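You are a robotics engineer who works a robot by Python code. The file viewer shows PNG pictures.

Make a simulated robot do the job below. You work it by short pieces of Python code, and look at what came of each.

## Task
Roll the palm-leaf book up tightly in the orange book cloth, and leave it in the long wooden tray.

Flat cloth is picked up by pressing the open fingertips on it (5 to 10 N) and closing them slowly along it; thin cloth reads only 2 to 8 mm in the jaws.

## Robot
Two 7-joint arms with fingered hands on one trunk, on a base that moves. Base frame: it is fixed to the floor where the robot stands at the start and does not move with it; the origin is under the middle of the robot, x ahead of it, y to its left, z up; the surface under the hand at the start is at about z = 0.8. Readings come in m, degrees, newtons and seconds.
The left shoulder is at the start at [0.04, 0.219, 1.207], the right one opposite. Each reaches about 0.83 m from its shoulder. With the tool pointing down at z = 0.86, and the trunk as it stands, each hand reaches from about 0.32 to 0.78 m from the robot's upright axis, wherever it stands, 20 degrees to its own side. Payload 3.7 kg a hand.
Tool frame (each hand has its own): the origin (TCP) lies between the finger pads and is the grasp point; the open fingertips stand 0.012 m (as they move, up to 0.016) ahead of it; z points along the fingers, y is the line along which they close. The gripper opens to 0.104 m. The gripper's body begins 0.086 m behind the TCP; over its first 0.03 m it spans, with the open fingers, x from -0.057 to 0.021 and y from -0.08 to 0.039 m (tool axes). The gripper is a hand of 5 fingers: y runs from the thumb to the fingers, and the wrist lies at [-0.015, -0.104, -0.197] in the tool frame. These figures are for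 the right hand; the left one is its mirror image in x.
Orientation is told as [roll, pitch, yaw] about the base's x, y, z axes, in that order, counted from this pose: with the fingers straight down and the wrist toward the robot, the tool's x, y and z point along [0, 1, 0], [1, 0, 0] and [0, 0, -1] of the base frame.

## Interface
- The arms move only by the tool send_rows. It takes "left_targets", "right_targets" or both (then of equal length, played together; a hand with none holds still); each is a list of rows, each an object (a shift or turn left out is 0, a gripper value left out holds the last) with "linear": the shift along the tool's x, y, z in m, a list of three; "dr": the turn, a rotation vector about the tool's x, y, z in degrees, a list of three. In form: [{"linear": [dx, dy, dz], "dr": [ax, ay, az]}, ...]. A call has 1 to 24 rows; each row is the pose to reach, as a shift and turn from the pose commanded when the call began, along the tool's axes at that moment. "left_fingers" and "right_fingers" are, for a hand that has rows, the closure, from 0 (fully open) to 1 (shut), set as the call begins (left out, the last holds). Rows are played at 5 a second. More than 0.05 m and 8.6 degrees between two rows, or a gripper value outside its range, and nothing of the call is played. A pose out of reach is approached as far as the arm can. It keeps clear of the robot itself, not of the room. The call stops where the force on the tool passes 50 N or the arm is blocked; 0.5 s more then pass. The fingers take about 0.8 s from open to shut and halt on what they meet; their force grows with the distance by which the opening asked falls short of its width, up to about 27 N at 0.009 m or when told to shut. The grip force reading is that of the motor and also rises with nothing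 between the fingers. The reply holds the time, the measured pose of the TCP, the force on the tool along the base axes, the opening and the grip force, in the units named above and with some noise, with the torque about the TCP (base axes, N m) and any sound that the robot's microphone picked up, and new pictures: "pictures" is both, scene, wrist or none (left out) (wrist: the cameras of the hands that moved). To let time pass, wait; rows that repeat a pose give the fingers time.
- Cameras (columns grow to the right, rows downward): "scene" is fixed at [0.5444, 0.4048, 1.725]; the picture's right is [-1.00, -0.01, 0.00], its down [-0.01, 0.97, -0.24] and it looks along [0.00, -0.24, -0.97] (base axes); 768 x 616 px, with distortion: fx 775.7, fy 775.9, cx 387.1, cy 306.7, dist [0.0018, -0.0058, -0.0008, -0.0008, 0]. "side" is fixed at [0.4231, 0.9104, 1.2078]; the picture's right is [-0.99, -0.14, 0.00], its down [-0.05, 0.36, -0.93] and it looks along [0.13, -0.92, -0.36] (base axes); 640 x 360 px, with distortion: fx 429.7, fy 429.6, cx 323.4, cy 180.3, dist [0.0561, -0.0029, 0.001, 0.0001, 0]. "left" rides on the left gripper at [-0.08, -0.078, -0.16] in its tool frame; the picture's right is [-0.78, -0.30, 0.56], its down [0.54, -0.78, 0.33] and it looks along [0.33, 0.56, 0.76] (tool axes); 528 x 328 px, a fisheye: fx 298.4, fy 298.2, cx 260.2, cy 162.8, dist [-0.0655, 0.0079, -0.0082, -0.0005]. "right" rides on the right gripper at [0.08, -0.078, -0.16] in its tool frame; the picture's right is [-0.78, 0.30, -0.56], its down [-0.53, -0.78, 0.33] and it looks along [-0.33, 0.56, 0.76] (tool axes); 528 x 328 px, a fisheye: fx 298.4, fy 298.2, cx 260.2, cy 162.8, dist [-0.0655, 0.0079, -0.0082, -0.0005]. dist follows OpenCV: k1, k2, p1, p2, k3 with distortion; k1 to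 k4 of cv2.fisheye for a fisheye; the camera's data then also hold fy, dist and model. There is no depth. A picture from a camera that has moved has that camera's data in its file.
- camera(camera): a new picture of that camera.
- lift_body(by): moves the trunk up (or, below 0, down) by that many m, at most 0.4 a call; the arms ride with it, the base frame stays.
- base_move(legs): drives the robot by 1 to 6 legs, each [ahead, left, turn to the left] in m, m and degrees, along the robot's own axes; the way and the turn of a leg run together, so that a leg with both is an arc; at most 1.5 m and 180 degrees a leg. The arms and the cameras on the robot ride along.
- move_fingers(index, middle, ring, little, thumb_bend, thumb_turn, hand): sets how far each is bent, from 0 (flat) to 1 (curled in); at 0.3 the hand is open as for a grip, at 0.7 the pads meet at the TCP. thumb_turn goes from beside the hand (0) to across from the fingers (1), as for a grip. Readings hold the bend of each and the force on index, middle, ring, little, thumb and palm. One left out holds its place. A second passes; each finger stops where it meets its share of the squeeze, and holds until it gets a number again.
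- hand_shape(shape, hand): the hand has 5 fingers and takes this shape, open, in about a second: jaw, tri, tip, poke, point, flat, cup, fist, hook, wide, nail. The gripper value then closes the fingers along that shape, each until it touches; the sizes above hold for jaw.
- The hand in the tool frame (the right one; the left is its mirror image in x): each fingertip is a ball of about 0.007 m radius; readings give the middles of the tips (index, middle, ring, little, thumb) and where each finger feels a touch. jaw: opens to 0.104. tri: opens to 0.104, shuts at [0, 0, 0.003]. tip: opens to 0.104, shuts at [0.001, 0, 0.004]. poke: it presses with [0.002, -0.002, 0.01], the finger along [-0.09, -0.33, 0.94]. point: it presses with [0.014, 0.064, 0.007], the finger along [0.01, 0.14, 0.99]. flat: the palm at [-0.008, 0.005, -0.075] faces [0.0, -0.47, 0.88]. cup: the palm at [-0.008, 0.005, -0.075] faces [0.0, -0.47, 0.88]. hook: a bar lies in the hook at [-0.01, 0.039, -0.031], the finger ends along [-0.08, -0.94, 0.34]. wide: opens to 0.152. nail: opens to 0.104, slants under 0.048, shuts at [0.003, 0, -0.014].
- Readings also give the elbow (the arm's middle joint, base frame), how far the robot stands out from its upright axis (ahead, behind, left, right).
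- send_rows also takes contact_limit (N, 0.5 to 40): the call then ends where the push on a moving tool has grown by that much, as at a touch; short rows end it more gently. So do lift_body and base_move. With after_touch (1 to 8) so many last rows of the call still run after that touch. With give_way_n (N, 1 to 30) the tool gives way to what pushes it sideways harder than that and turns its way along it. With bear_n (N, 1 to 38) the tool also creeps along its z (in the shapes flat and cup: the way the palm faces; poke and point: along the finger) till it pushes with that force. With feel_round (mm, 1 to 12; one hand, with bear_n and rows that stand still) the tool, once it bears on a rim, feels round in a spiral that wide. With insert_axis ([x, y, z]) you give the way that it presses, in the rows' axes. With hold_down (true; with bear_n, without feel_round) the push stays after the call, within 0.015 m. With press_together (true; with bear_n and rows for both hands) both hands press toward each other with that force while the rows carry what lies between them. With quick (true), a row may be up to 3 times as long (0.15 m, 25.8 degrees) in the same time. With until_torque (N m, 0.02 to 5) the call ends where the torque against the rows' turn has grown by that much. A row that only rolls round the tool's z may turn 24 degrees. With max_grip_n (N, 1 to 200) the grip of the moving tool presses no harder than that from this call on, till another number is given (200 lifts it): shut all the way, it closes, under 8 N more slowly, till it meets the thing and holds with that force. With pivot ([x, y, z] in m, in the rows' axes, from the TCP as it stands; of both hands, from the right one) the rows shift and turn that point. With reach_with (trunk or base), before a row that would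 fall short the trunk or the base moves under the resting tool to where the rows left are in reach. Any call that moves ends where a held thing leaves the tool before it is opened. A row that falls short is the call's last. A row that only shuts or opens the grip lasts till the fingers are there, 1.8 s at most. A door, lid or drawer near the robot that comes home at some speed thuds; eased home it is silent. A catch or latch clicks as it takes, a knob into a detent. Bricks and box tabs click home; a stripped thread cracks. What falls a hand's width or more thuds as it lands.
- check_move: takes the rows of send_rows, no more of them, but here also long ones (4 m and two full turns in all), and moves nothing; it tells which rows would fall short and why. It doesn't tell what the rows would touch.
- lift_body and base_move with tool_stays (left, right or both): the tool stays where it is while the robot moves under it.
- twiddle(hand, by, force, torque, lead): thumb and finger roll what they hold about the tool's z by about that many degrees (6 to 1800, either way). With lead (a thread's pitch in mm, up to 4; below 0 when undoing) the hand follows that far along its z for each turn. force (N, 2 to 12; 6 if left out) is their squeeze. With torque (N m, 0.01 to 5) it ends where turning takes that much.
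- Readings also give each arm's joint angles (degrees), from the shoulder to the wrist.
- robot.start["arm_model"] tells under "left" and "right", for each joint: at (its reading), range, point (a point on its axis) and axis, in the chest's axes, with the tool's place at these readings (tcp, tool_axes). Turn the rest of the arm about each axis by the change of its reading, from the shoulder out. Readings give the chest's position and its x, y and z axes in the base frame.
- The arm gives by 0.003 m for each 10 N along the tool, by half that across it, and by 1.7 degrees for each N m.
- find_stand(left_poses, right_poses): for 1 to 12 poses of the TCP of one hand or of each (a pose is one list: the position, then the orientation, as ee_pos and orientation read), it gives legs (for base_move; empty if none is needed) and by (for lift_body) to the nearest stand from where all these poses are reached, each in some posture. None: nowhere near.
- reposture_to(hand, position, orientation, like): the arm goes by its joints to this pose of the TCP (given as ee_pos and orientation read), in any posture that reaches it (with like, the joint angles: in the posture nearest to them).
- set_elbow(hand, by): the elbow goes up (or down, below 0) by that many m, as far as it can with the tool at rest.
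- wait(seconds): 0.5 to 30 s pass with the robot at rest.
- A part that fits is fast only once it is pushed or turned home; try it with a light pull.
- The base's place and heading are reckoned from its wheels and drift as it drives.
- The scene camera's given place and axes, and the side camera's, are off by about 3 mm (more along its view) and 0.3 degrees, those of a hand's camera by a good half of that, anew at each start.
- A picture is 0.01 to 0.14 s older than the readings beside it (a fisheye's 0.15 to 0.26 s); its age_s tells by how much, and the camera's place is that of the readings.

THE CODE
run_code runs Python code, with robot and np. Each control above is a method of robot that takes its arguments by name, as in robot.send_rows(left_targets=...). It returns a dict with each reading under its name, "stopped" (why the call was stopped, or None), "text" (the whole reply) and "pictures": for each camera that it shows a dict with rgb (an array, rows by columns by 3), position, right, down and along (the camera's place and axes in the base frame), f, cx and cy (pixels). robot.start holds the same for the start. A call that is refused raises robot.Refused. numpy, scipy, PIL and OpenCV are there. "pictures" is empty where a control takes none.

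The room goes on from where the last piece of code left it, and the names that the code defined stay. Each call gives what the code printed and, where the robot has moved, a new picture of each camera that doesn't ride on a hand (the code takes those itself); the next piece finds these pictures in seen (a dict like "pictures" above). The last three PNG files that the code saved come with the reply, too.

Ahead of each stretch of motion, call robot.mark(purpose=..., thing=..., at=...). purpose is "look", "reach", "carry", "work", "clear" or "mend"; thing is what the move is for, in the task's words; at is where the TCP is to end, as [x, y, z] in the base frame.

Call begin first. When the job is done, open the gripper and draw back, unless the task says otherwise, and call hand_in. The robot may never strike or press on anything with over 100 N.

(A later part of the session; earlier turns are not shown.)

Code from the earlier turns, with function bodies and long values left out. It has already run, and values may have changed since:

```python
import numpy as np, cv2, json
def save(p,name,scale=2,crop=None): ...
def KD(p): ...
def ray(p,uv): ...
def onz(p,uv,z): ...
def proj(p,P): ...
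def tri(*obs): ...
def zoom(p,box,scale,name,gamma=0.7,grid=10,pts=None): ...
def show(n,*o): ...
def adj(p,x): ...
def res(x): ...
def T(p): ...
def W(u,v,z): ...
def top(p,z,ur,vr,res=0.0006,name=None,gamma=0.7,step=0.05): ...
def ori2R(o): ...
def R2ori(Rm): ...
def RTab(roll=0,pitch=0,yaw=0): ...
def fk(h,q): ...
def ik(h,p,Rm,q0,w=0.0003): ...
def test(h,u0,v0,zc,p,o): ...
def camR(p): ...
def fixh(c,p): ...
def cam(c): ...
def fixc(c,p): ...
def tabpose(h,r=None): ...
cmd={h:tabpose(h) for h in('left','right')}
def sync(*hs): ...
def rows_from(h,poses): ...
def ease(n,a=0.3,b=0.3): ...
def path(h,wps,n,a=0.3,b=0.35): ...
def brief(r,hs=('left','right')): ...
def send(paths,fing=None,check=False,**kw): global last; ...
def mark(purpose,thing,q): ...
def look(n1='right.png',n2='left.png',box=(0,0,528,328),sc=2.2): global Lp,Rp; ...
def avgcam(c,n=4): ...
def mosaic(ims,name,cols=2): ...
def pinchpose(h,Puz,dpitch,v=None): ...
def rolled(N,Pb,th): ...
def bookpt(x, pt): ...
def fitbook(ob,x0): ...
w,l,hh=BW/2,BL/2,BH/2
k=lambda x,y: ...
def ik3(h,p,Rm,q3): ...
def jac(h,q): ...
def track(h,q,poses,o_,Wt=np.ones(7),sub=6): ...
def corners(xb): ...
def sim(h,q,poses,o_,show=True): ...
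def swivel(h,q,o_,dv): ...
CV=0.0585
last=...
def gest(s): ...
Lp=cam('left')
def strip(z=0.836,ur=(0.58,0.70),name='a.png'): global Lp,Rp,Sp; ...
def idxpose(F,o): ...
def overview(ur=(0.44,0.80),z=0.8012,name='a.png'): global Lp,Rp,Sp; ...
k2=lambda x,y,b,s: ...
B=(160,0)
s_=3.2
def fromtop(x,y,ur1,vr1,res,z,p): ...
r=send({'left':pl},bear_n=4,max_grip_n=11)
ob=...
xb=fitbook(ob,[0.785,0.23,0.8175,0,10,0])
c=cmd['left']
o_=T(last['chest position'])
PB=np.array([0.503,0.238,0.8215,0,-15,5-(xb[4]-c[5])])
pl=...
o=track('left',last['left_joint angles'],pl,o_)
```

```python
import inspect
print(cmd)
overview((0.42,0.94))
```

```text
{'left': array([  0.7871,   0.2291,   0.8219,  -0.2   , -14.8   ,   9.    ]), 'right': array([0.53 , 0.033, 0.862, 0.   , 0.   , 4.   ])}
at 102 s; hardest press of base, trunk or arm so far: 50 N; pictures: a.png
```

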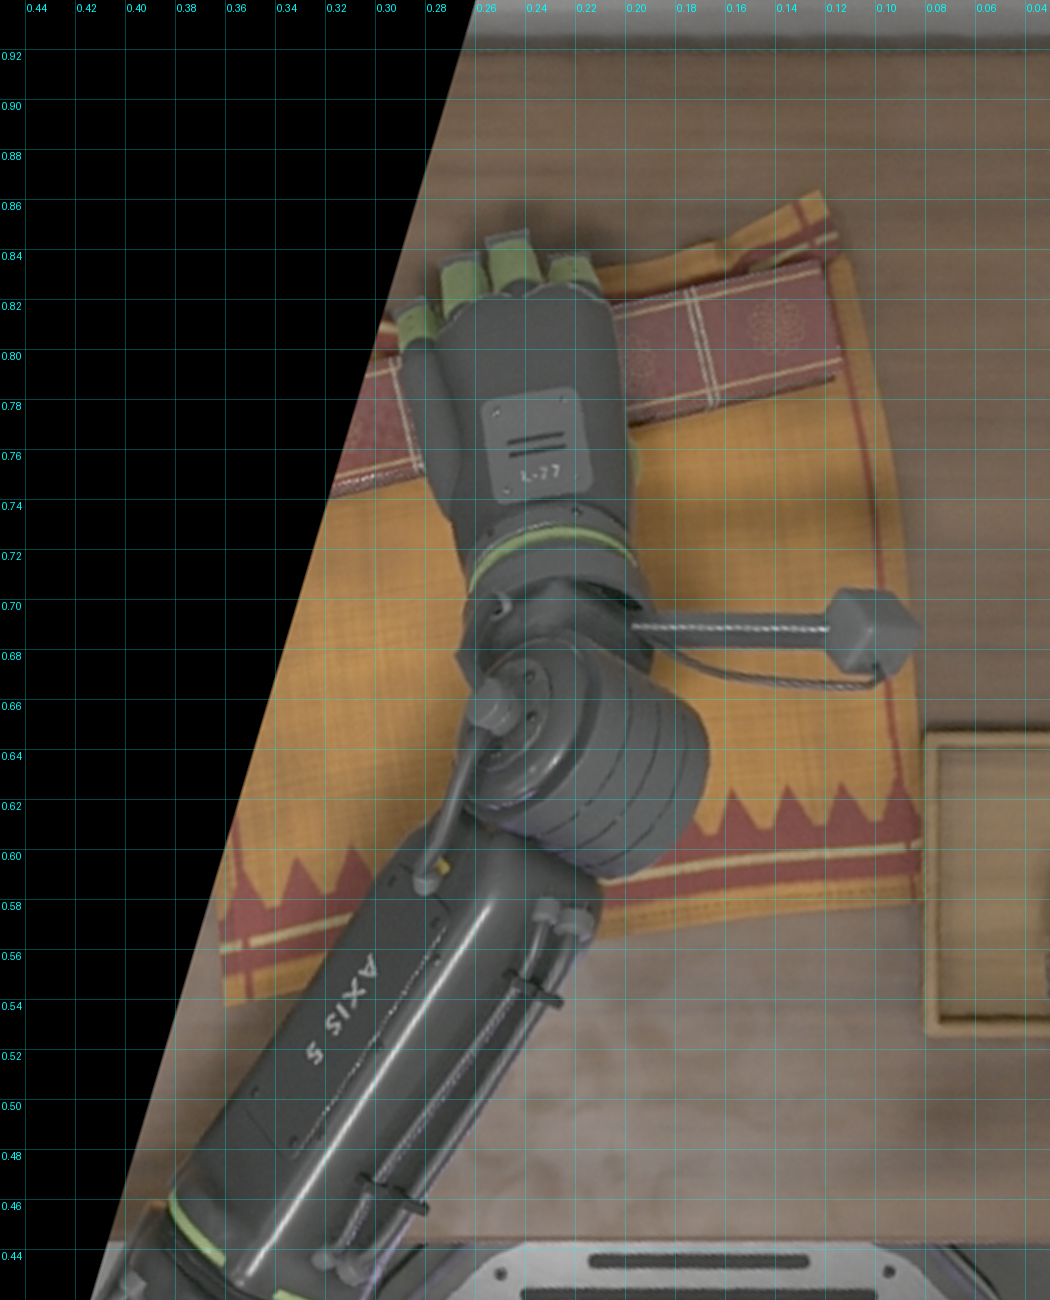

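```python
o_=T(last['chest position'])
print(o_, [k_ for k_ in last.keys()])
qL=np.array([43.3,3.5,-41.2,60.4,-9.9,-57.1,53.3])
print(np.round(pl,4), PB)
for dv in [0,-0.04,-0.06,-0.08,-0.10]:
    q=swivel('left',qL,o_,dv) if dv else qL
    out=track('left',q,pl,o_)
    print(dv,'end q',np.round(out[-1][0]),'elbow',np.round(out[-1][1],3))
am=robot.start['arm_model']['left']
print([j['range'] for j in am['joints']] if 'joints' in am else am)
```

```text
[0.1138 0.1514 1.2057] ['stopped', 'text', 'clock', 'left_ee_pos', 'left_orientation', 'left_contact_force', 'left_torque', 'left_grip_width', 'left_grip_force', 'left_shape', 'left_bend', 'left_finger forces', 'left_fingertips', 'left_touch', 'left_joint angles', 'left_elbow', 'right_ee_pos', 'right_orientation', 'right_contact_force', 'right_torque', 'right_grip_width', 'right_grip_force', 'right_shape', 'right_bend', 'right_finger forces', 'right_fingertips', 'right_joint angles', 'right_elbow', "left joints allow a turn about the tool's z of", 'trunk travel left (down, up)', 'robot x, y, heading', 'stands out', 'chest position', 'chest axes', 'hardest press of base, trunk or arm so far', 'stops so far', 'pictures']
[[  0.7868   0.2291   0.8247  -0.2    -14.8      9.    ]
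 [  0.784    0.2291   0.8364  -0.2    -14.8      9.    ]
 [  0.7658   0.2298   0.8481  -0.1383 -14.8617   8.5498]
 [  0.7377   0.2312   0.8547  -0.0307 -14.9693   7.5789]
 [  0.7069   0.2324   0.856    0.     -15.       6.604 ]
 [  0.6761   0.2333   0.8559   0.     -15.       5.6635]
 [  0.6453   0.2341   0.8556   0.     -15.       4.7289]
 [  0.6145   0.2348   0.8551   0.     -15.       3.8186]
 [  0.5837   0.2355   0.8543   0.     -15.       2.953 ]
 [  0.5535   0.2363   0.8532   0.     -15.       2.1733]
 [  0.5274   0.2371   0.8516   0.     -15.       1.5849]
 [  0.5119   0.2377   0.8414   0.     -15.       1.292 ]
 [  0.5047   0.2379   0.8349   0.     -15.       1.1679]
 [  0.503    0.238    0.8335   0.     -15.       1.1397]] [  0.503    0.238    0.8215   0.     -15.       1.1397]
0 end q [  7.  25. -50. 126. -21. -81.  56.] elbow [0.199 0.488 0.917]
  swivel left [ 38.  -5. -23.  60. -20. -54.  41.] [0.361 0.334 0.97 ]
-0.04 end q [ -7.  10. -33. 126. -26. -72.  36.] elbow [0.129 0.412 0.893]
  swivel left [ 37.  -9. -16.  60. -25. -53.  36.] [0.354 0.314 0.968]
-0.06 end q [-12.   2. -28. 126. -27. -68.  26.] elbow [0.104 0.37  0.893]
  swivel left [ 36. -13.  -8.  60. -29. -50.  30.] [0.349 0.294 0.968]
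-0.08 end q [-16.  -6. -22. 126. -27. -63.  17.] elbow [0.085 0.328 0.899]
  swivel left [ 35. -17.  -1.  60. -33. -48.  25.] [0.344 0.274 0.972]
-0.1 end q [-19. -14. -18. 126. -26. -59.   7.] elbow [0.072 0.284 0.911]
{'at': [15.46, 83.41, 14.41, 122.65, 80.85, -87.24, 30.79], 'range': [[-66.0, 170.0], [-23.0, 147.0], [-147.0, 147.0], [2.0, 144.0], [-164.0, 164.0], [-115.0, 115.0], [-172.0, 172.0]], 'point': [[0.0383, 0.1477, 0.001], [0.0383, 0.2163, 0.0012], [0.0412, 0.3108, -0.0091], [0.0654, 0.532, -0.0232], [0.1421, 0.501, 0.0251], [0.2841, 0.3988, 0.1201], [0.3173, 0.399, 0.0763]], 'axis': [[0.0, -1.0, -0.0024], [0.9635, -0.0006, 0.2678], [-0.0307, -0.9937, 0.1082], [0.4974, -0.1091, -0.8606], [-0.7134, 0.513, -0.4774], [-0.4082, -0.8579, -0.3119], [-0.6033, -0.0029, 0.7975]], 'slides': [False, False, False, False, False, False, False], 'tcp': [0.389, 0.3845, -0.077], 'tool_axes': [[0.0, 1.0, 0.0037], [1.0, 0.0, 0.0019], [0.0019, 0.0037, -1.0]]}
at 102 s; hardest press of base, trunk or arm so far: 50 N; pictures: none, as the robot has not moved
```

```python
mark('mend','palm-leaf book',PB)
last=robot.set_elbow(hand='left',by=-0.019);brief(last,['left'])
qL=np.array(last['left_joint angles']);o_=T(last['chest position'])
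print(qL,T(last['left_elbow']))
out=track('left',qL,pl,o_)
print('end q',np.round(out[-1][0]),'elbow',np.round(out[-1][1],3))
send({'left':pl},check=True)
```

```text
t 102.5 stopped None
left pose [  0.7872   0.2284   0.8212  -0.3    -14.9      8.9   ] F [ 1.1 -0.1  2.8] w 0.0372 gf 11.7 ff [5.9, 4.4, 1.7, 1.3, 12.2, 0.0] 
   q [39.2, -2.4, -28.0, 60.5, -17.5, -55.4, 44.0] elbow [0.368 0.345 0.973]
['hardest press of base, trunk or arm so far: 50 N', 'stops so far: 1']
[ 39.2  -2.4 -28.   60.5 -17.5 -55.4  44. ] [0.3682 0.3455 0.9734]
end q [ -4.  14. -37. 127. -25. -74.  41.] elbow [0.146 0.434 0.896]
left max step 0.03082590469195483 0.9827200596413977
every row is in reach
left fingertips at the last pose, as now bent (base frame): [[0.431, 0.379, 0.832], [0.426, 0.395, 0.832], [0.42, 0.41, 0.836], [0.409, 0.424, 0.848], [0.377, 0.366, 0.818]]
at 103 s; hardest press of base, trunk or arm so far: 50 N; pictures: scene, side
```

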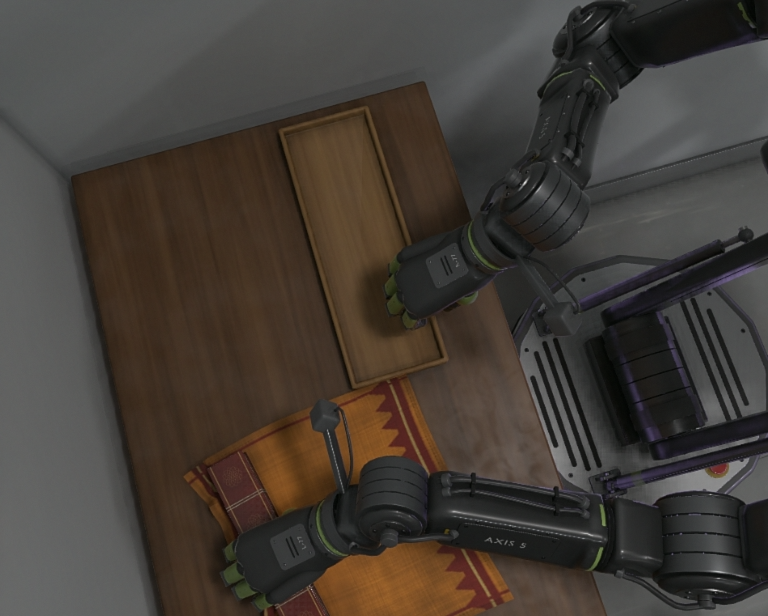

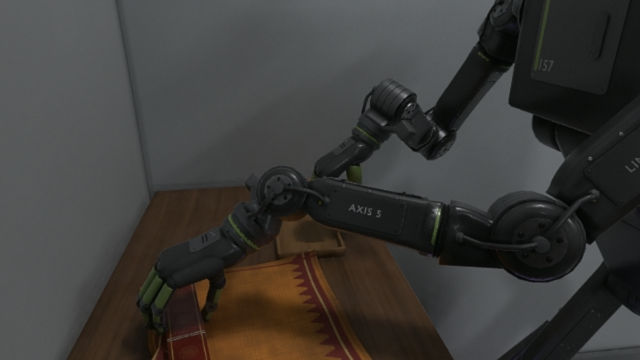

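```python
def campos(h,p):
    return np.array(p[:3])+ori2R(p[3:])@np.array([0.08 if h=='right' else -0.08,-0.078,-0.16])
cr=campos('right',cmd['right'])
print(cr)
for p in pl: print(np.round(campos('left',p),3),round(np.linalg.norm(campos('left',p)-cr),3))
zoom(seen['side'],(100,100,500,360),2.5,'a.png',0.6)
```

```text
[0.4466 0.1074 1.022 ]
[0.684 0.132 0.96 ] 0.247
[0.681 0.132 0.971] 0.242
[0.662 0.134 0.983] 0.221
[0.633 0.137 0.989] 0.191
[0.6  0.14 0.99] 0.16
[0.568 0.142 0.99 ] 0.13
[0.536 0.145 0.99 ] 0.102
[0.503 0.147 0.989] 0.077
[0.471 0.15  0.989] 0.059
[0.44  0.152 0.988] 0.057
[0.413 0.154 0.986] 0.068
[0.397 0.155 0.976] 0.083
[0.39  0.156 0.969] 0.091
[0.388 0.156 0.968] 0.093
at 103 s; hardest press of base, trunk or arm so far: 50 N; pictures: a.png
```

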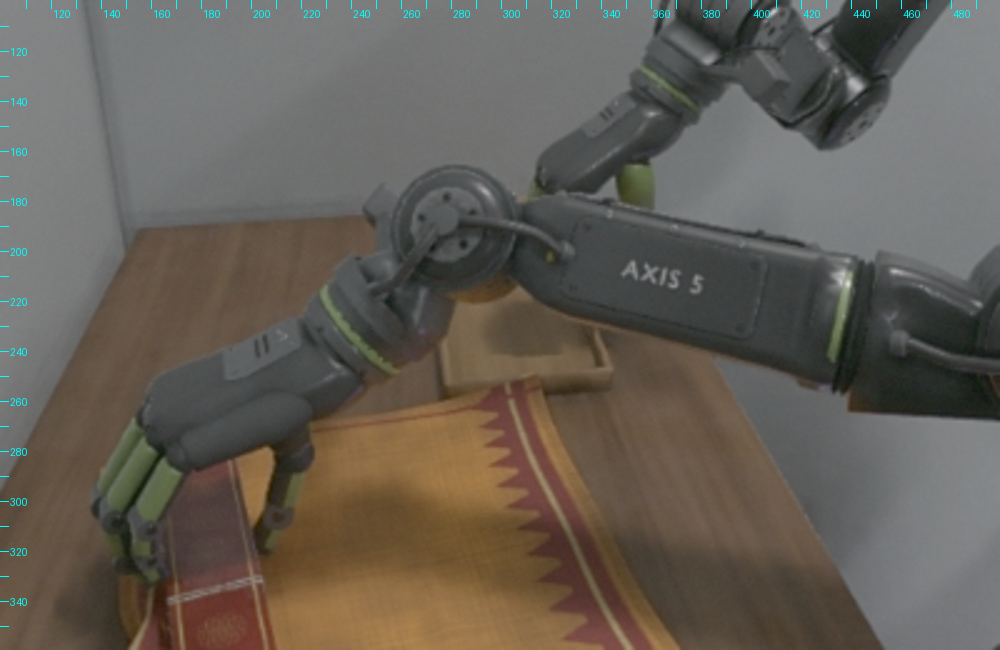

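```python
mark('mend','palm-leaf book',PB)
p1=path('left',[[0.786,0.229,0.838,0,-15,9],[0.775,0.230,0.847,0,-15,8.7]],4,0.4,0.4)
send({'left':p1})
look()
```

```text
t 103.8 stopped None
left pose [  0.7762   0.23     0.8449   0.3    -15.2      8.4   ] F [ 0.2 -0.6 -1.7] w 0.0372 gf 11.6 ff [5.5, 3.9, 1.5, 0.6, 11.5, 0.0] 
   q [38.0, -0.1, -29.9, 68.5, -15.4, -60.9, 42.9] elbow [0.364 0.361 0.967]
["left joints allow a turn about the tool's z of: [100.0, -60.0]", 'hardest press of base, trunk or arm so far: 50 N', 'stops so far: 1']
at 104 s; hardest press of base, trunk or arm so far: 50 N; pictures: scene, side, right.png, left.png
```

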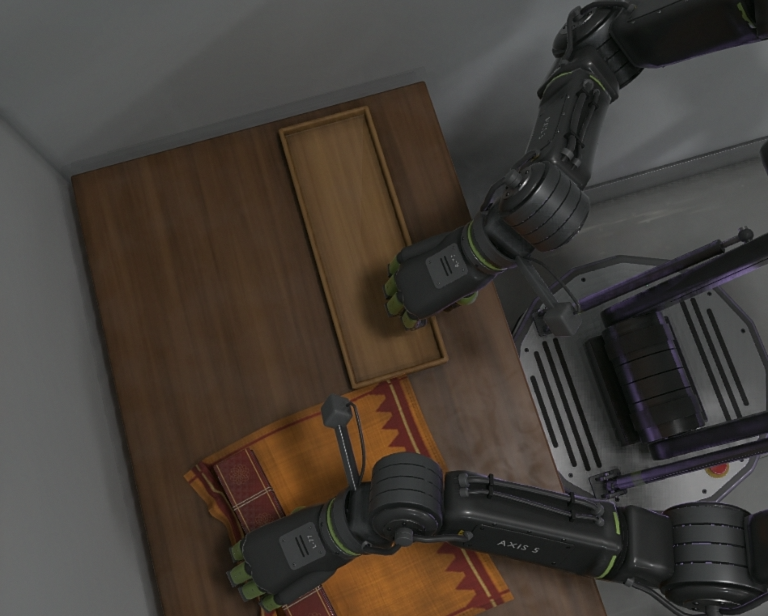

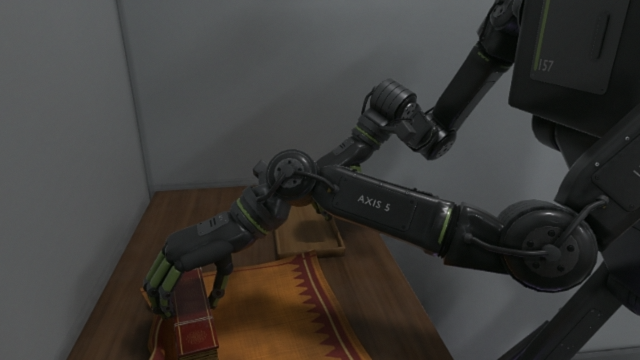

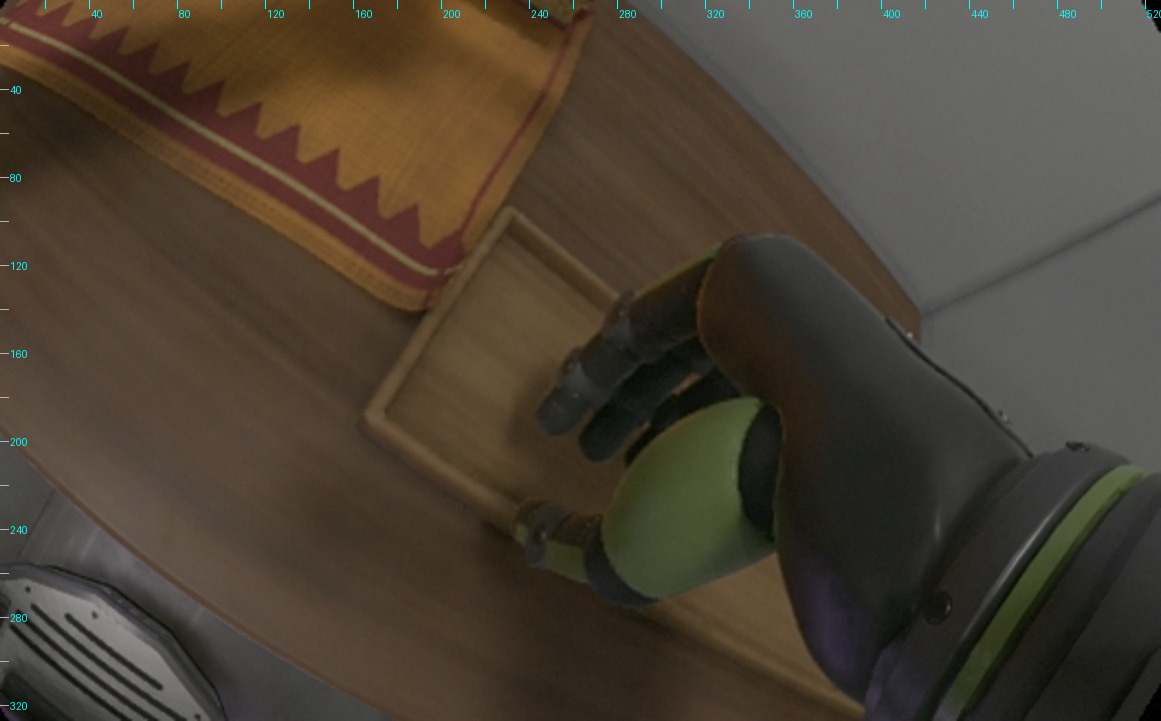

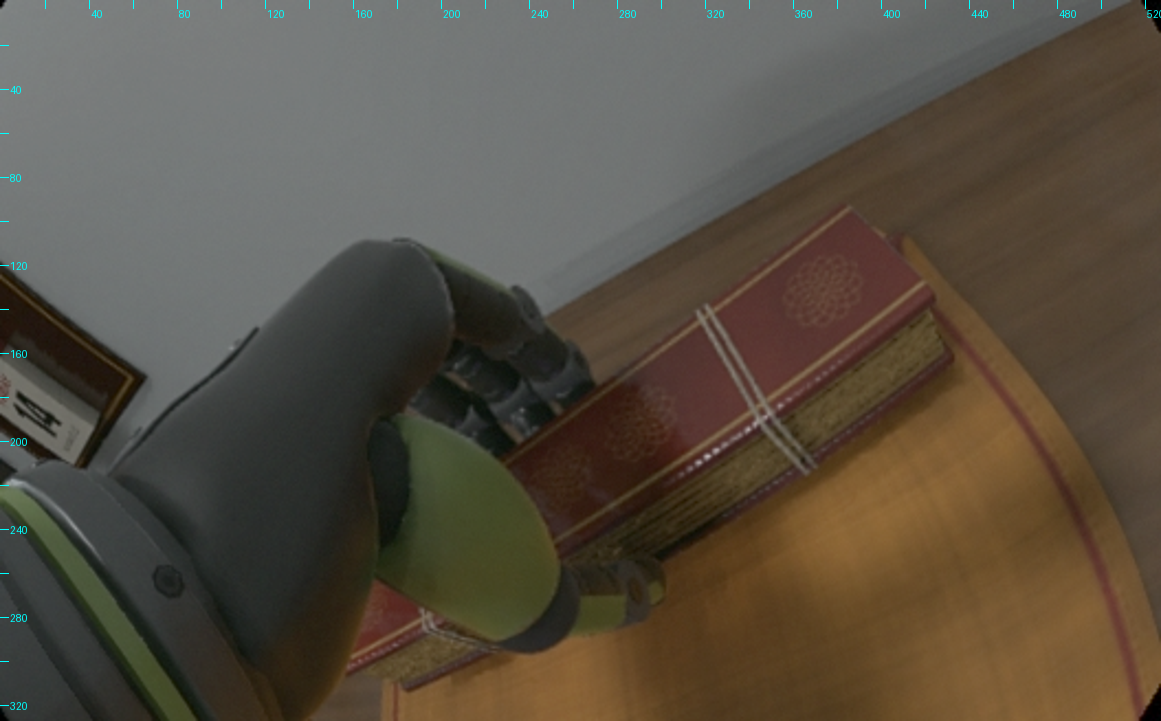

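```python
last=robot.set_elbow(hand='left',by=-0.013);brief(last,['left'])
qL=np.array(last['left_joint angles']);o_=T(last['chest position'])
pl=path('left',[[0.74,0.232,0.849,0,-15,7.6],[0.55,0.238,0.847,0,-15,2.2],[0.512,0.238,0.839,0,-15,1.3],[0.503,0.238,0.8315,0,-15,1.1]],12,0.3,0.4)
out=track('left',qL,pl,o_)
print('end q',np.round(out[-1][0]),'elbow',np.round(out[-1][1],3))
print(min(np.linalg.norm(campos('left',p)-cr) for p in pl))
if out[-1][1][1]<0.43:
    send({'left':pl})
    overview((0.42,0.90))
```

```text
t 104.6 stopped None
left pose [  0.776    0.2296   0.8452   0.1    -15.1      8.4   ] F [ 1.1  0.2 -2.9] w 0.0372 gf 10.6 ff [5.6, 3.9, 1.4, 0.8, 11.4, 0.0] 
   q [34.8, -7.4, -17.7, 68.4, -22.4, -58.0, 33.5] elbow [0.351 0.324 0.961]
['hardest press of base, trunk or arm so far: 50 N', 'stops so far: 1']
end q [-12.   4. -29. 126. -27. -68.  29.] elbow [0.108 0.38  0.893]
0.06090622464427476
t 107.3 stopped None
left pose [  0.5027   0.2389   0.827    0.2    -15.3      1.2   ] F [ 0.9 -0.5 -2.6] w 0.0367 gf 11.1 ff [5.4, 3.8, 1.2, 0.5, 11.0, 0.1] 
   q [2.2, 22.1, -46.3, 125.9, -24.6, -78.2, 52.8] elbow [0.18  0.475 0.909]
["left joints allow a turn about the tool's z of: [310.0, -60.0]", 'hardest press of base, trunk or arm so far: 50 N', 'stops so far: 1']
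at 107 s; hardest press of base, trunk or arm so far: 50 N; pictures: scene, side, a.png
```

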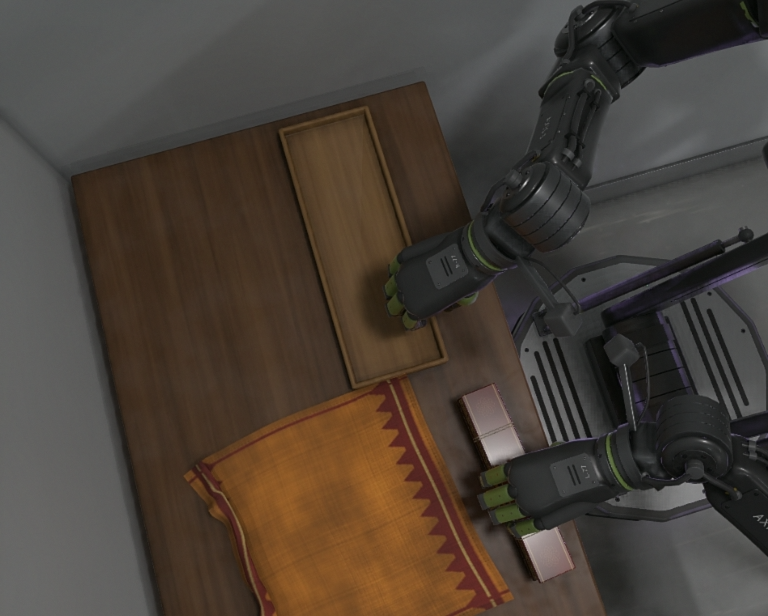

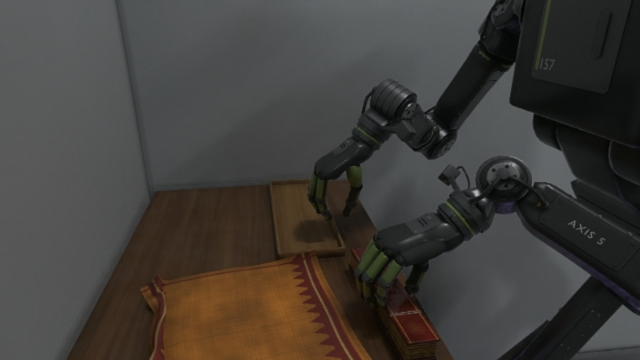

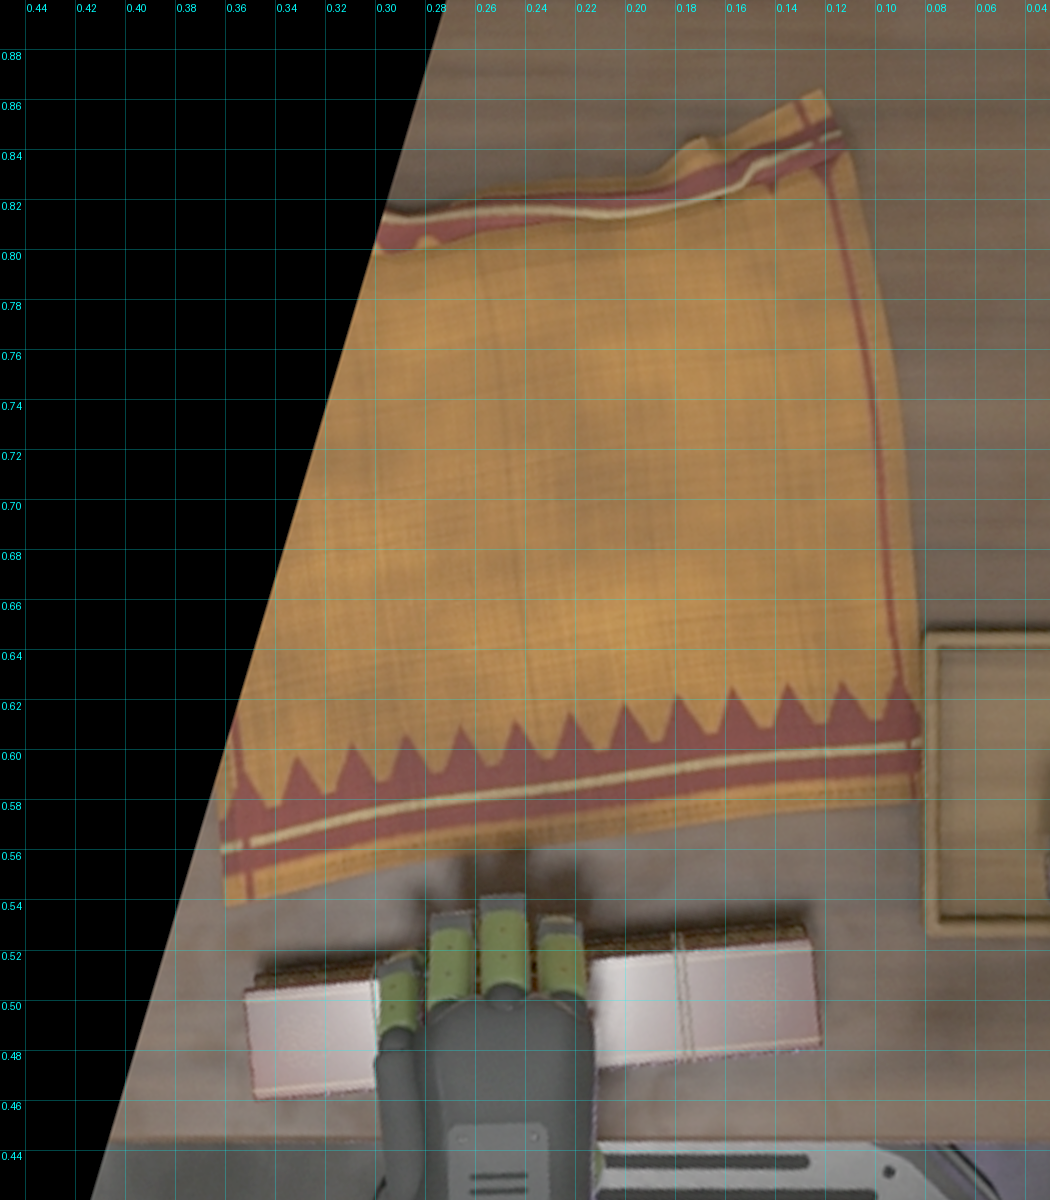

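```python
p=cmd['left'].copy()
rows=[p+np.array([0,0,-d,0,0,0]) for d in (0.003,0.0055,0.0075)]
send({'left':np.array(rows)},contact_limit=3)
print([np.round(np.array(t),4) for t in last['left_fingertips']] , cmd)
look()
```

```text
t 108.7 stopped stopped in row 3 (left hand): the force on the tool changed by as much as was asked; the commanded pose now lies on the row's line, as far along as the tool got
left pose [  0.5026   0.2392   0.8221   0.3    -15.2      1.1   ] F [ 0.4 -0.2 -0.9] w 0.0367 gf 10.8 ff [5.8, 4.1, 1.5, 0.9, 11.5, 0.0] 
   q [1.8, 22.3, -46.3, 125.0, -24.8, -77.2, 53.2] elbow [0.176 0.475 0.908]
["left joints allow a turn about the tool's z of: [310.0, -60.0]", 'hardest press of base, trunk or arm so far: 50 N', 'stops so far: 1', "stopped in row 3 (left hand): the force on the tool changed by as much as was asked; the commanded pose now lies on the row's line, as far along as the tool got"]
[array([-0.0059,  0.0225,  0.004 ]), array([0.0105, 0.0212, 0.0044]), array([0.0269, 0.0218, 0.    ]), array([ 0.0426,  0.0201, -0.0126]), array([-0.0018, -0.0346,  0.0025])] {'left': array([  0.5026,   0.2392,   0.8221,   0.3   , -15.2   ,   1.1   ]), 'right': array([0.53 , 0.033, 0.862, 0.   , 0.   , 4.   ])}
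at 109 s; hardest press of base, trunk or arm so far: 50 N; pictures: scene, side, right.png, left.png
```

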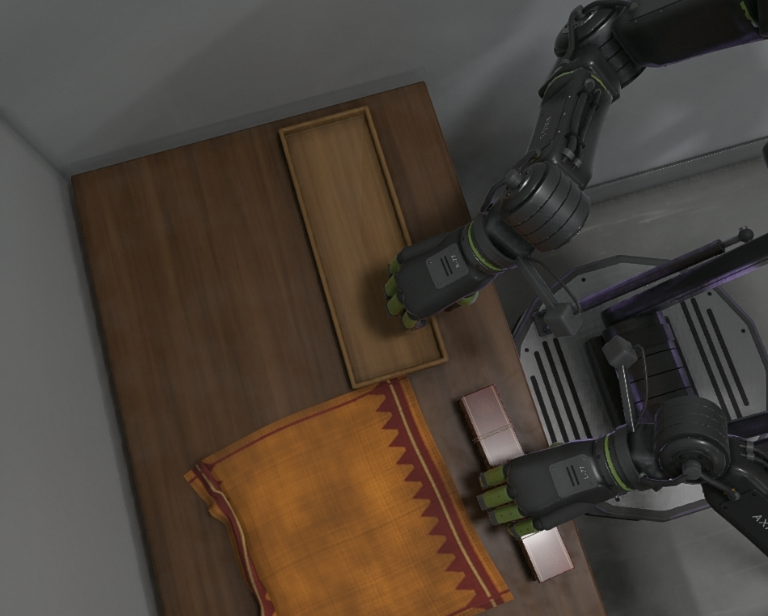

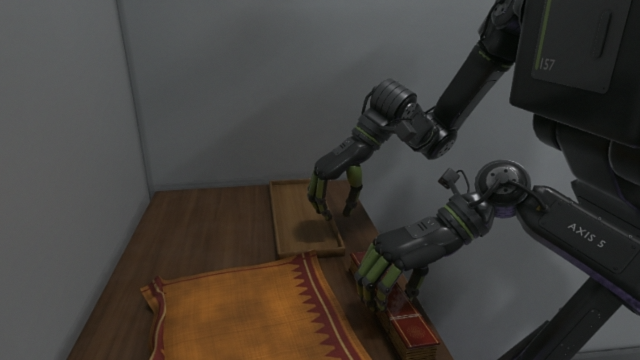

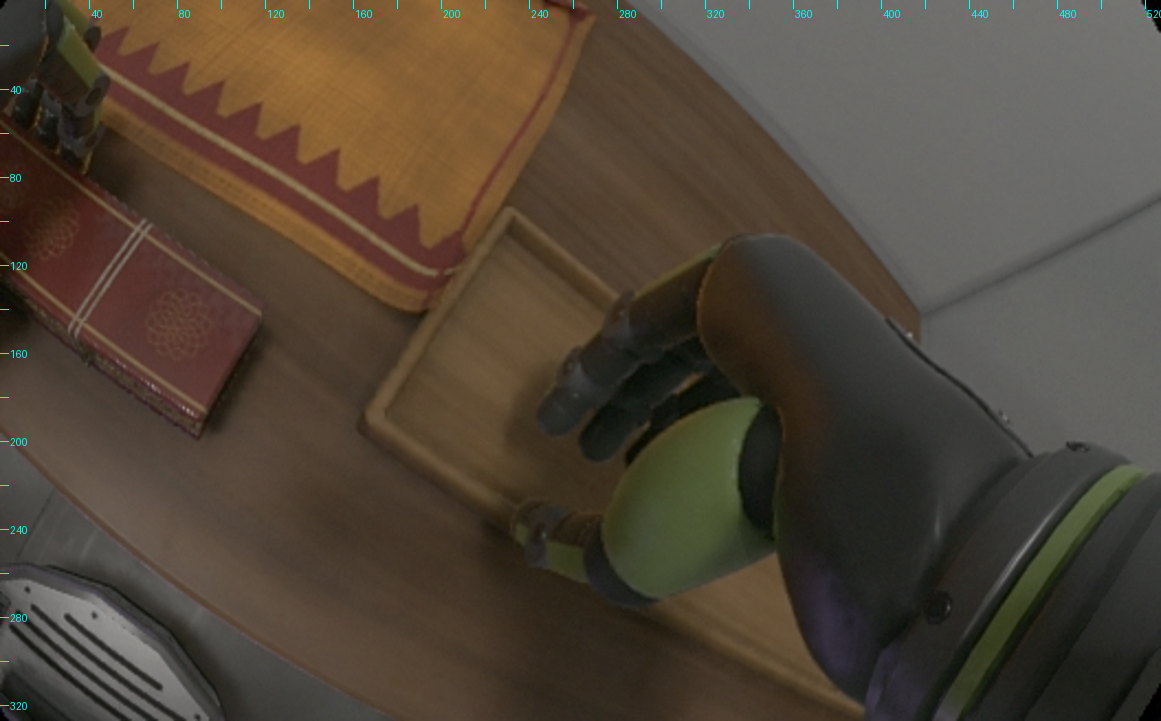

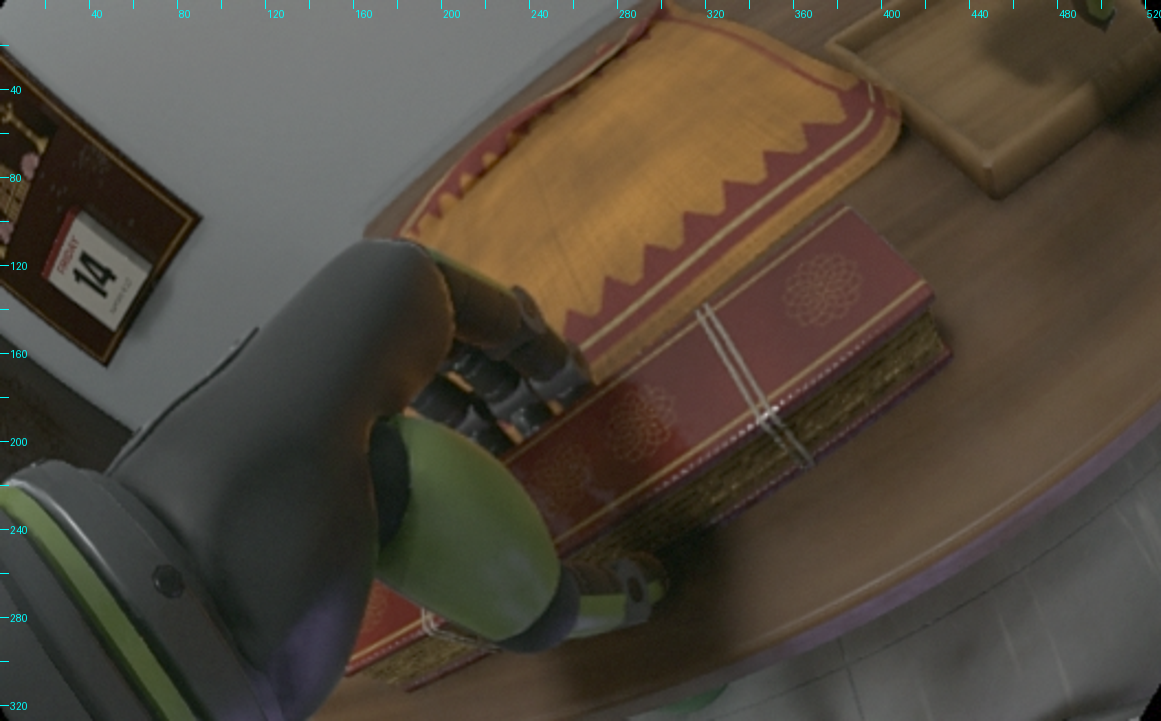

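```python
def edgepose(h,v,uedge,yaw,z,inside=0.005,half=0.0245):
    # thumb 'inside' from the edge; returns TCP pose
    th=np.array([uedge+inside,v]);y=np.radians(yaw)
    c=th+half*np.array([np.cos(y),np.sin(y)])
    return np.array([c[0],c[1],z,0,0,yaw])
PR=edgepose('right',0.123,0.5755,14,0.8175);PLf=edgepose('left',0.327,0.5465,0,0.8175)
print(PR,PLf,np.linalg.norm(campos('left',PLf)-campos('right',PR)))
c0=cmd['left'].copy()
a=[c0+[-0.001,0,0.0005,0,0,0],c0+[-0.003,0,0.001,0,0,0],c0+[-0.003,0,0.002,0,0,0]]
cmd['left']=a[-1]
b=path('left',[[0.499,0.239,0.845,0,-12,1.1],[0.502,0.246,0.862,0,-7,1],[0.535,0.295,0.866,0,-1,0],[0.565,0.324,0.856,0,0,0],PLf+[0,0,0.018,0,0,0]],12,0.25,0.4)
cmd['left']=c0
pL=np.vstack([a,b])
r0=cmd['right'].copy()
pR=np.vstack([[r0]*5,path('right',[[0.565,0.075,0.860,0,0,10],[0.595,0.120,0.850,0,0,14],PR+[0,0,0.018,0,0,0]],10,0.35,0.4)])
o_=T(last['chest position'])
oL=track('left',last['left_joint angles'],pL,o_);oR=track('right',last['right_joint angles'],pR,o_)
for x,y,u_,v_ in zip(pL,pR,oL,oR): print(np.round(x,3),np.round(y[:3],3),'cam',round(np.linalg.norm(campos('left',x)-campos('right',y)),3),np.round(u_[1],3),np.round(v_[1],3))
send({'left':pL,'right':pR},check=True)
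```

```text
[ 0.6043  0.1289  0.8175  0.      0.     14.    ] [0.576  0.327  0.8175 0.     0.     0.    ] 0.06037381846366561
[  0.502   0.239   0.823   0.3   -15.2     1.1  ] [0.53  0.033 0.862] cam 0.102 [0.177 0.476 0.91 ] [ 0.257 -0.193  0.933]
[  0.5     0.239   0.823   0.3   -15.2     1.1  ] [0.53  0.033 0.862] cam 0.103 [0.176 0.476 0.91 ] [ 0.257 -0.193  0.933]
[  0.5     0.239   0.824   0.3   -15.2     1.1  ] [0.53  0.033 0.862] cam 0.102 [0.176 0.476 0.91 ] [ 0.257 -0.193  0.933]
[  0.499   0.239   0.827   0.242 -14.896   1.1  ] [0.53  0.033 0.862] cam 0.1 [0.178 0.476 0.91 ] [ 0.257 -0.193  0.933]
[  0.499   0.239   0.838   0.044 -13.255   1.1  ] [0.53  0.033 0.862] cam 0.089 [0.186 0.473 0.909] [ 0.257 -0.193  0.933]
[ 0.5    0.241  0.855  0.    -9.462  1.069] [0.532 0.035 0.862] cam 0.074 [0.203 0.466 0.91 ] [ 0.259 -0.192  0.933]
[ 0.506  0.254  0.864  0.    -5.102  0.818] [0.538 0.042 0.862] cam 0.07 [0.22  0.468 0.914] [ 0.265 -0.187  0.934]
[ 0.517  0.271  0.865  0.    -2.894  0.392] [0.548 0.054 0.861] cam 0.073 [0.229 0.477 0.919] [ 0.276 -0.178  0.935]
[ 0.529  0.287  0.866  0.    -1.491  0.065] [0.56  0.069 0.86 ] cam 0.075 [0.236 0.487 0.925] [ 0.288 -0.167  0.936]
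[ 0.541  0.302  0.865  0.    -0.672  0.   ] [0.572 0.085 0.859] cam 0.077 [0.241 0.495 0.93 ] [ 0.299 -0.155  0.938]
[ 0.555  0.316  0.862  0.    -0.174  0.   ] [0.582 0.101 0.856] cam 0.076 [0.245 0.501 0.934] [ 0.308 -0.143  0.94 ]
[0.567 0.325 0.854 0.    0.    0.   ] [0.592 0.116 0.852] cam 0.07 [0.248 0.503 0.937] [ 0.316 -0.131  0.942]
[0.573 0.327 0.843 0.    0.    0.   ] [0.6   0.125 0.844] cam 0.064 [0.247 0.503 0.936] [ 0.32  -0.123  0.942]
[0.576 0.327 0.837 0.    0.    0.   ] [0.603 0.128 0.837] cam 0.061 [0.246 0.502 0.935] [ 0.321 -0.12   0.942]
[0.576 0.327 0.836 0.    0.    0.   ] [0.604 0.129 0.836] cam 0.06 [0.246 0.502 0.935] [ 0.321 -0.119  0.942]
left max step 0.020062335443181516 4.367313398199399
right max step 0.019416273093413976 1.974820915558034
every row is in reach
left fingertips at the last pose, as now bent (base frame): [[0.475, 0.485, 0.831], [0.469, 0.5, 0.831], [0.465, 0.516, 0.835], [0.458, 0.531, 0.848], [0.419, 0.471, 0.832]]
right fingertips at the last pose, as now bent (base frame): [[0.548, 0.317, 0.83], [0.557, 0.303, 0.83], [0.567, 0.289, 0.835], [0.576, 0.278, 0.847], [0.521, 0.294, 0.831]]
at 109 s; hardest press of base, trunk or arm so far: 50 N; pictures: scene, side
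```

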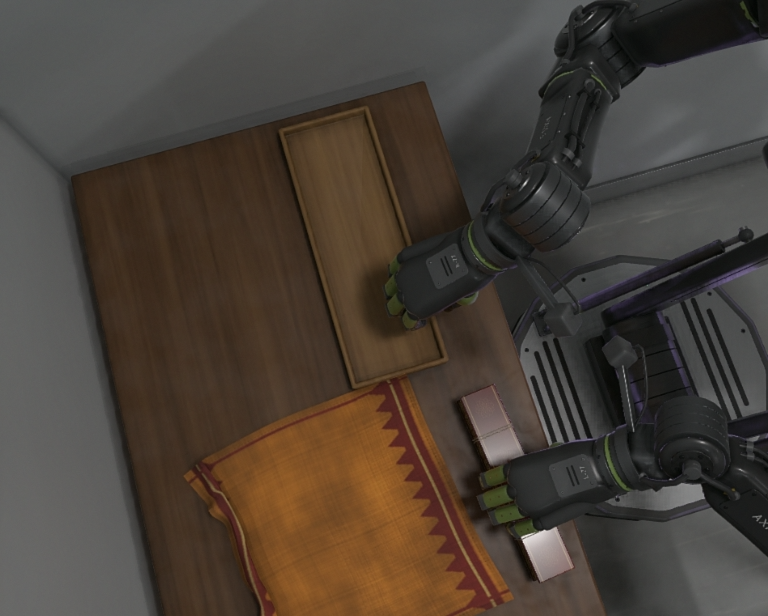

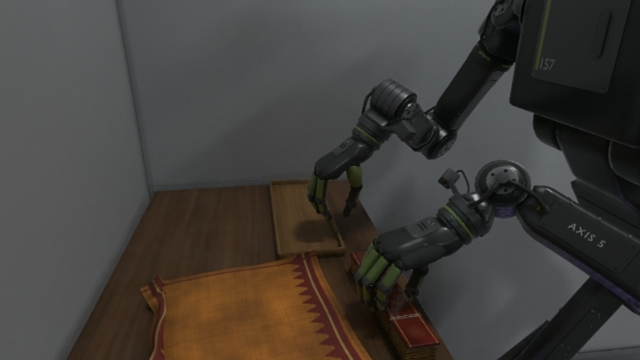

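```python
mark('clear','palm-leaf book',[0.504,0.250,0.864,0,-5,1])
cmd['left']=a[-1]
b=path('left',[[0.499,0.239,0.845,0,-12,1.1],[0.504,0.250,0.865,0,-5,1]],5,0.3,0.4)
cmd['left']=c0
send({'left':np.vstack([a,b])},{'left':0.42})
o_=T(last['chest position']);qL=np.array(last['left_joint angles'])
for dv in (-0.04,-0.06,-0.08,-0.1):
    q=swivel('left',qL,o_,dv);print(track('left',q,pL[7:],o_)[-1][1])
```

```text
t 110.6 stopped None
left pose [ 0.5039  0.2495  0.8656 -0.3    -4.8     0.8   ] F [-0.3 -0.   0.1] w 0.0596 gf 0.1 ff [0.1, 0.1, 0.0, 0.0, 0.0, 0.1] 
   q [9.4, 19.5, -39.0, 130.2, -7.3, -93.8, 43.2] elbow [0.222 0.463 0.91 ]
["left joints allow a turn about the tool's z of: [260.0, -50.0]", 'hardest press of base, trunk or arm so far: 50 N', 'stops so far: 1']
  swivel left [  4.  12. -32. 130. -12. -92.  33.] [0.189 0.423 0.897]
[0.23  0.458 0.913]
  swivel left [  1.   8. -29. 130. -14. -91.  28.] [0.177 0.402 0.893]
[0.2246 0.4375 0.9061]
  swivel left [ -1.   4. -27. 130. -15. -90.  24.] [0.166 0.382 0.891]
[0.2203 0.4178 0.9013]
  swivel left [ -2.   0. -24. 130. -17. -89.  20.] [0.157 0.363 0.89 ]
[0.217  0.3991 0.8982]
at 111 s; hardest press of base, trunk or arm so far: 50 N; pictures: scene, side
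```

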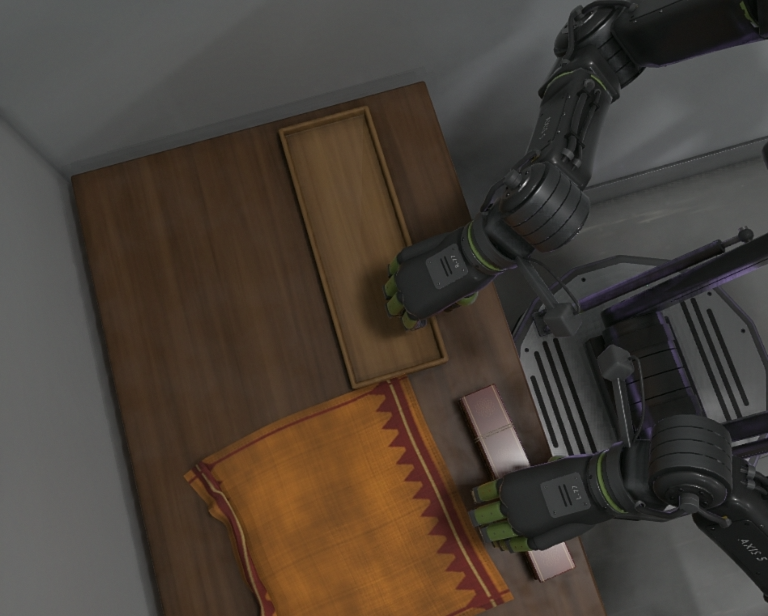

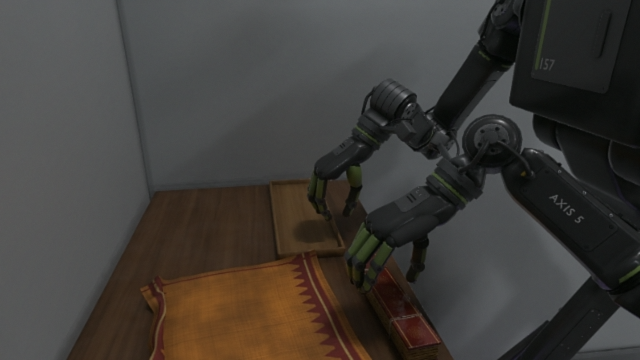

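```python
mark('reach','orange book cloth',PLf)
last=robot.set_elbow(hand='left',by=-0.017);brief(last,['left'])
pL=path('left',[[0.535,0.295,0.867,0,-1,0],[0.565,0.324,0.856,0,0,0],PLf+[0,0,0.014,0,0,0]],10,0.3,0.45)
pR=path('right',[[0.565,0.075,0.860,0,0,10],[0.595,0.120,0.850,0,0,14],PR+[0,0,0.014,0,0,0]],10,0.45,0.4)
print([round(np.linalg.norm(campos('left',x)-campos('right',y)),3) for x,y in zip(pL,pR)])
send({'left':pL,'right':pR},{'left':0.67,'right':0.67})
overview((0.44,0.70));look()
o_=T(last['chest position'])
sim('left',last['left_joint angles'],[[0.55,0.335,0.878,0,0,0],[0.46,0.343,0.878,0,0,0],[0.47,0.343,0.851,0,0,0]],o_)
sim('right',last['right_joint angles'],[[0.58,0.135,0.878,0,0,14],[0.475,0.143,0.878,0,0,14],[0.485,0.143,0.851,0,0,14]],o_)
```

```text
t 111.3 stopped None
left pose [ 0.5031  0.2491  0.8656 -0.3    -4.8     0.8   ] F [ 1.1  0.8 -0.2] w 0.0596 gf 0.1 ff [0.0, 0.1, 0.1, 0.0, 0.0, 0.1] 
   q [4.3, 12.8, -32.8, 130.2, -11.1, -92.3, 34.4] elbow [0.195 0.431 0.902]
['hardest press of base, trunk or arm so far: 50 N', 'stops so far: 1']
[np.float64(0.07), np.float64(0.074), np.float64(0.079), np.float64(0.081), np.float64(0.081), np.float64(0.078), np.float64(0.07), np.float64(0.063), np.float64(0.061), np.float64(0.06)]
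t 113.6 stopped None
left pose [ 0.5773  0.3252  0.8316 -0.3    -0.1    -0.1   ] F [ 0.5 -0.8 -0.4] w 0.0358 gf 0.1 ff [0.0, 0.0, 0.1, 0.0, 0.0, 0.1] 
   q [10.6, 18.6, -19.6, 114.7, 6.8, -83.3, 25.6] elbow [0.231 0.465 0.912]
right pose [ 0.6035  0.1269  0.83   -0.3     0.5    13.8   ] F [-0. -1.  0.] w 0.0333 gf 0.1 ff [0.0, 0.0, 0.0, 0.0, 0.0, 0.0] 
   q [29.3, 11.2, -45.1, 99.2, 9.1, -80.7, 33.4] elbow [ 0.318 -0.117  0.937]
["left joints allow a turn about the tool's z of: [220.0, -70.0]", "right joints allow a turn about the tool's z of: [60.0, -150.0]", 'hardest press of base, trunk or arm so far: 50 N', 'stops so far: 1']
   left [0.55  0.335 0.878 0.    0.    0.   ] q [ 11.  20. -17. 124.  10. -93.  25.] elbow [0.231 0.473 0.918]
   left [0.46  0.343 0.878 0.    0.    0.   ] q [ -4.  25. -15. 141.   7. -95.  29.] elbow [0.151 0.496 0.917]
   left [0.47  0.343 0.851 0.    0.    0.   ] q [ -6.  24. -16. 136.   6. -88.  28.] elbow [0.142 0.495 0.916]
   right [ 0.58   0.135  0.878  0.     0.    14.   ] q [ 30.  11. -45. 108.   9. -91.  35.] elbow [ 0.325 -0.114  0.943]
   right [ 0.475  0.143  0.878  0.     0.    14.   ] q [  20.   12.  -52.  126.    0. -100.   42.] elbow [ 0.274 -0.122  0.917]
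   right [ 0.485  0.143  0.851  0.     0.    14.   ] q [ 19.  14. -53. 122.  -1. -94.  42.] elbow [ 0.267 -0.129  0.916]
at 114 s; hardest press of base, trunk or arm so far: 50 N; pictures: scene, side, a.png, right.png, left.png
```

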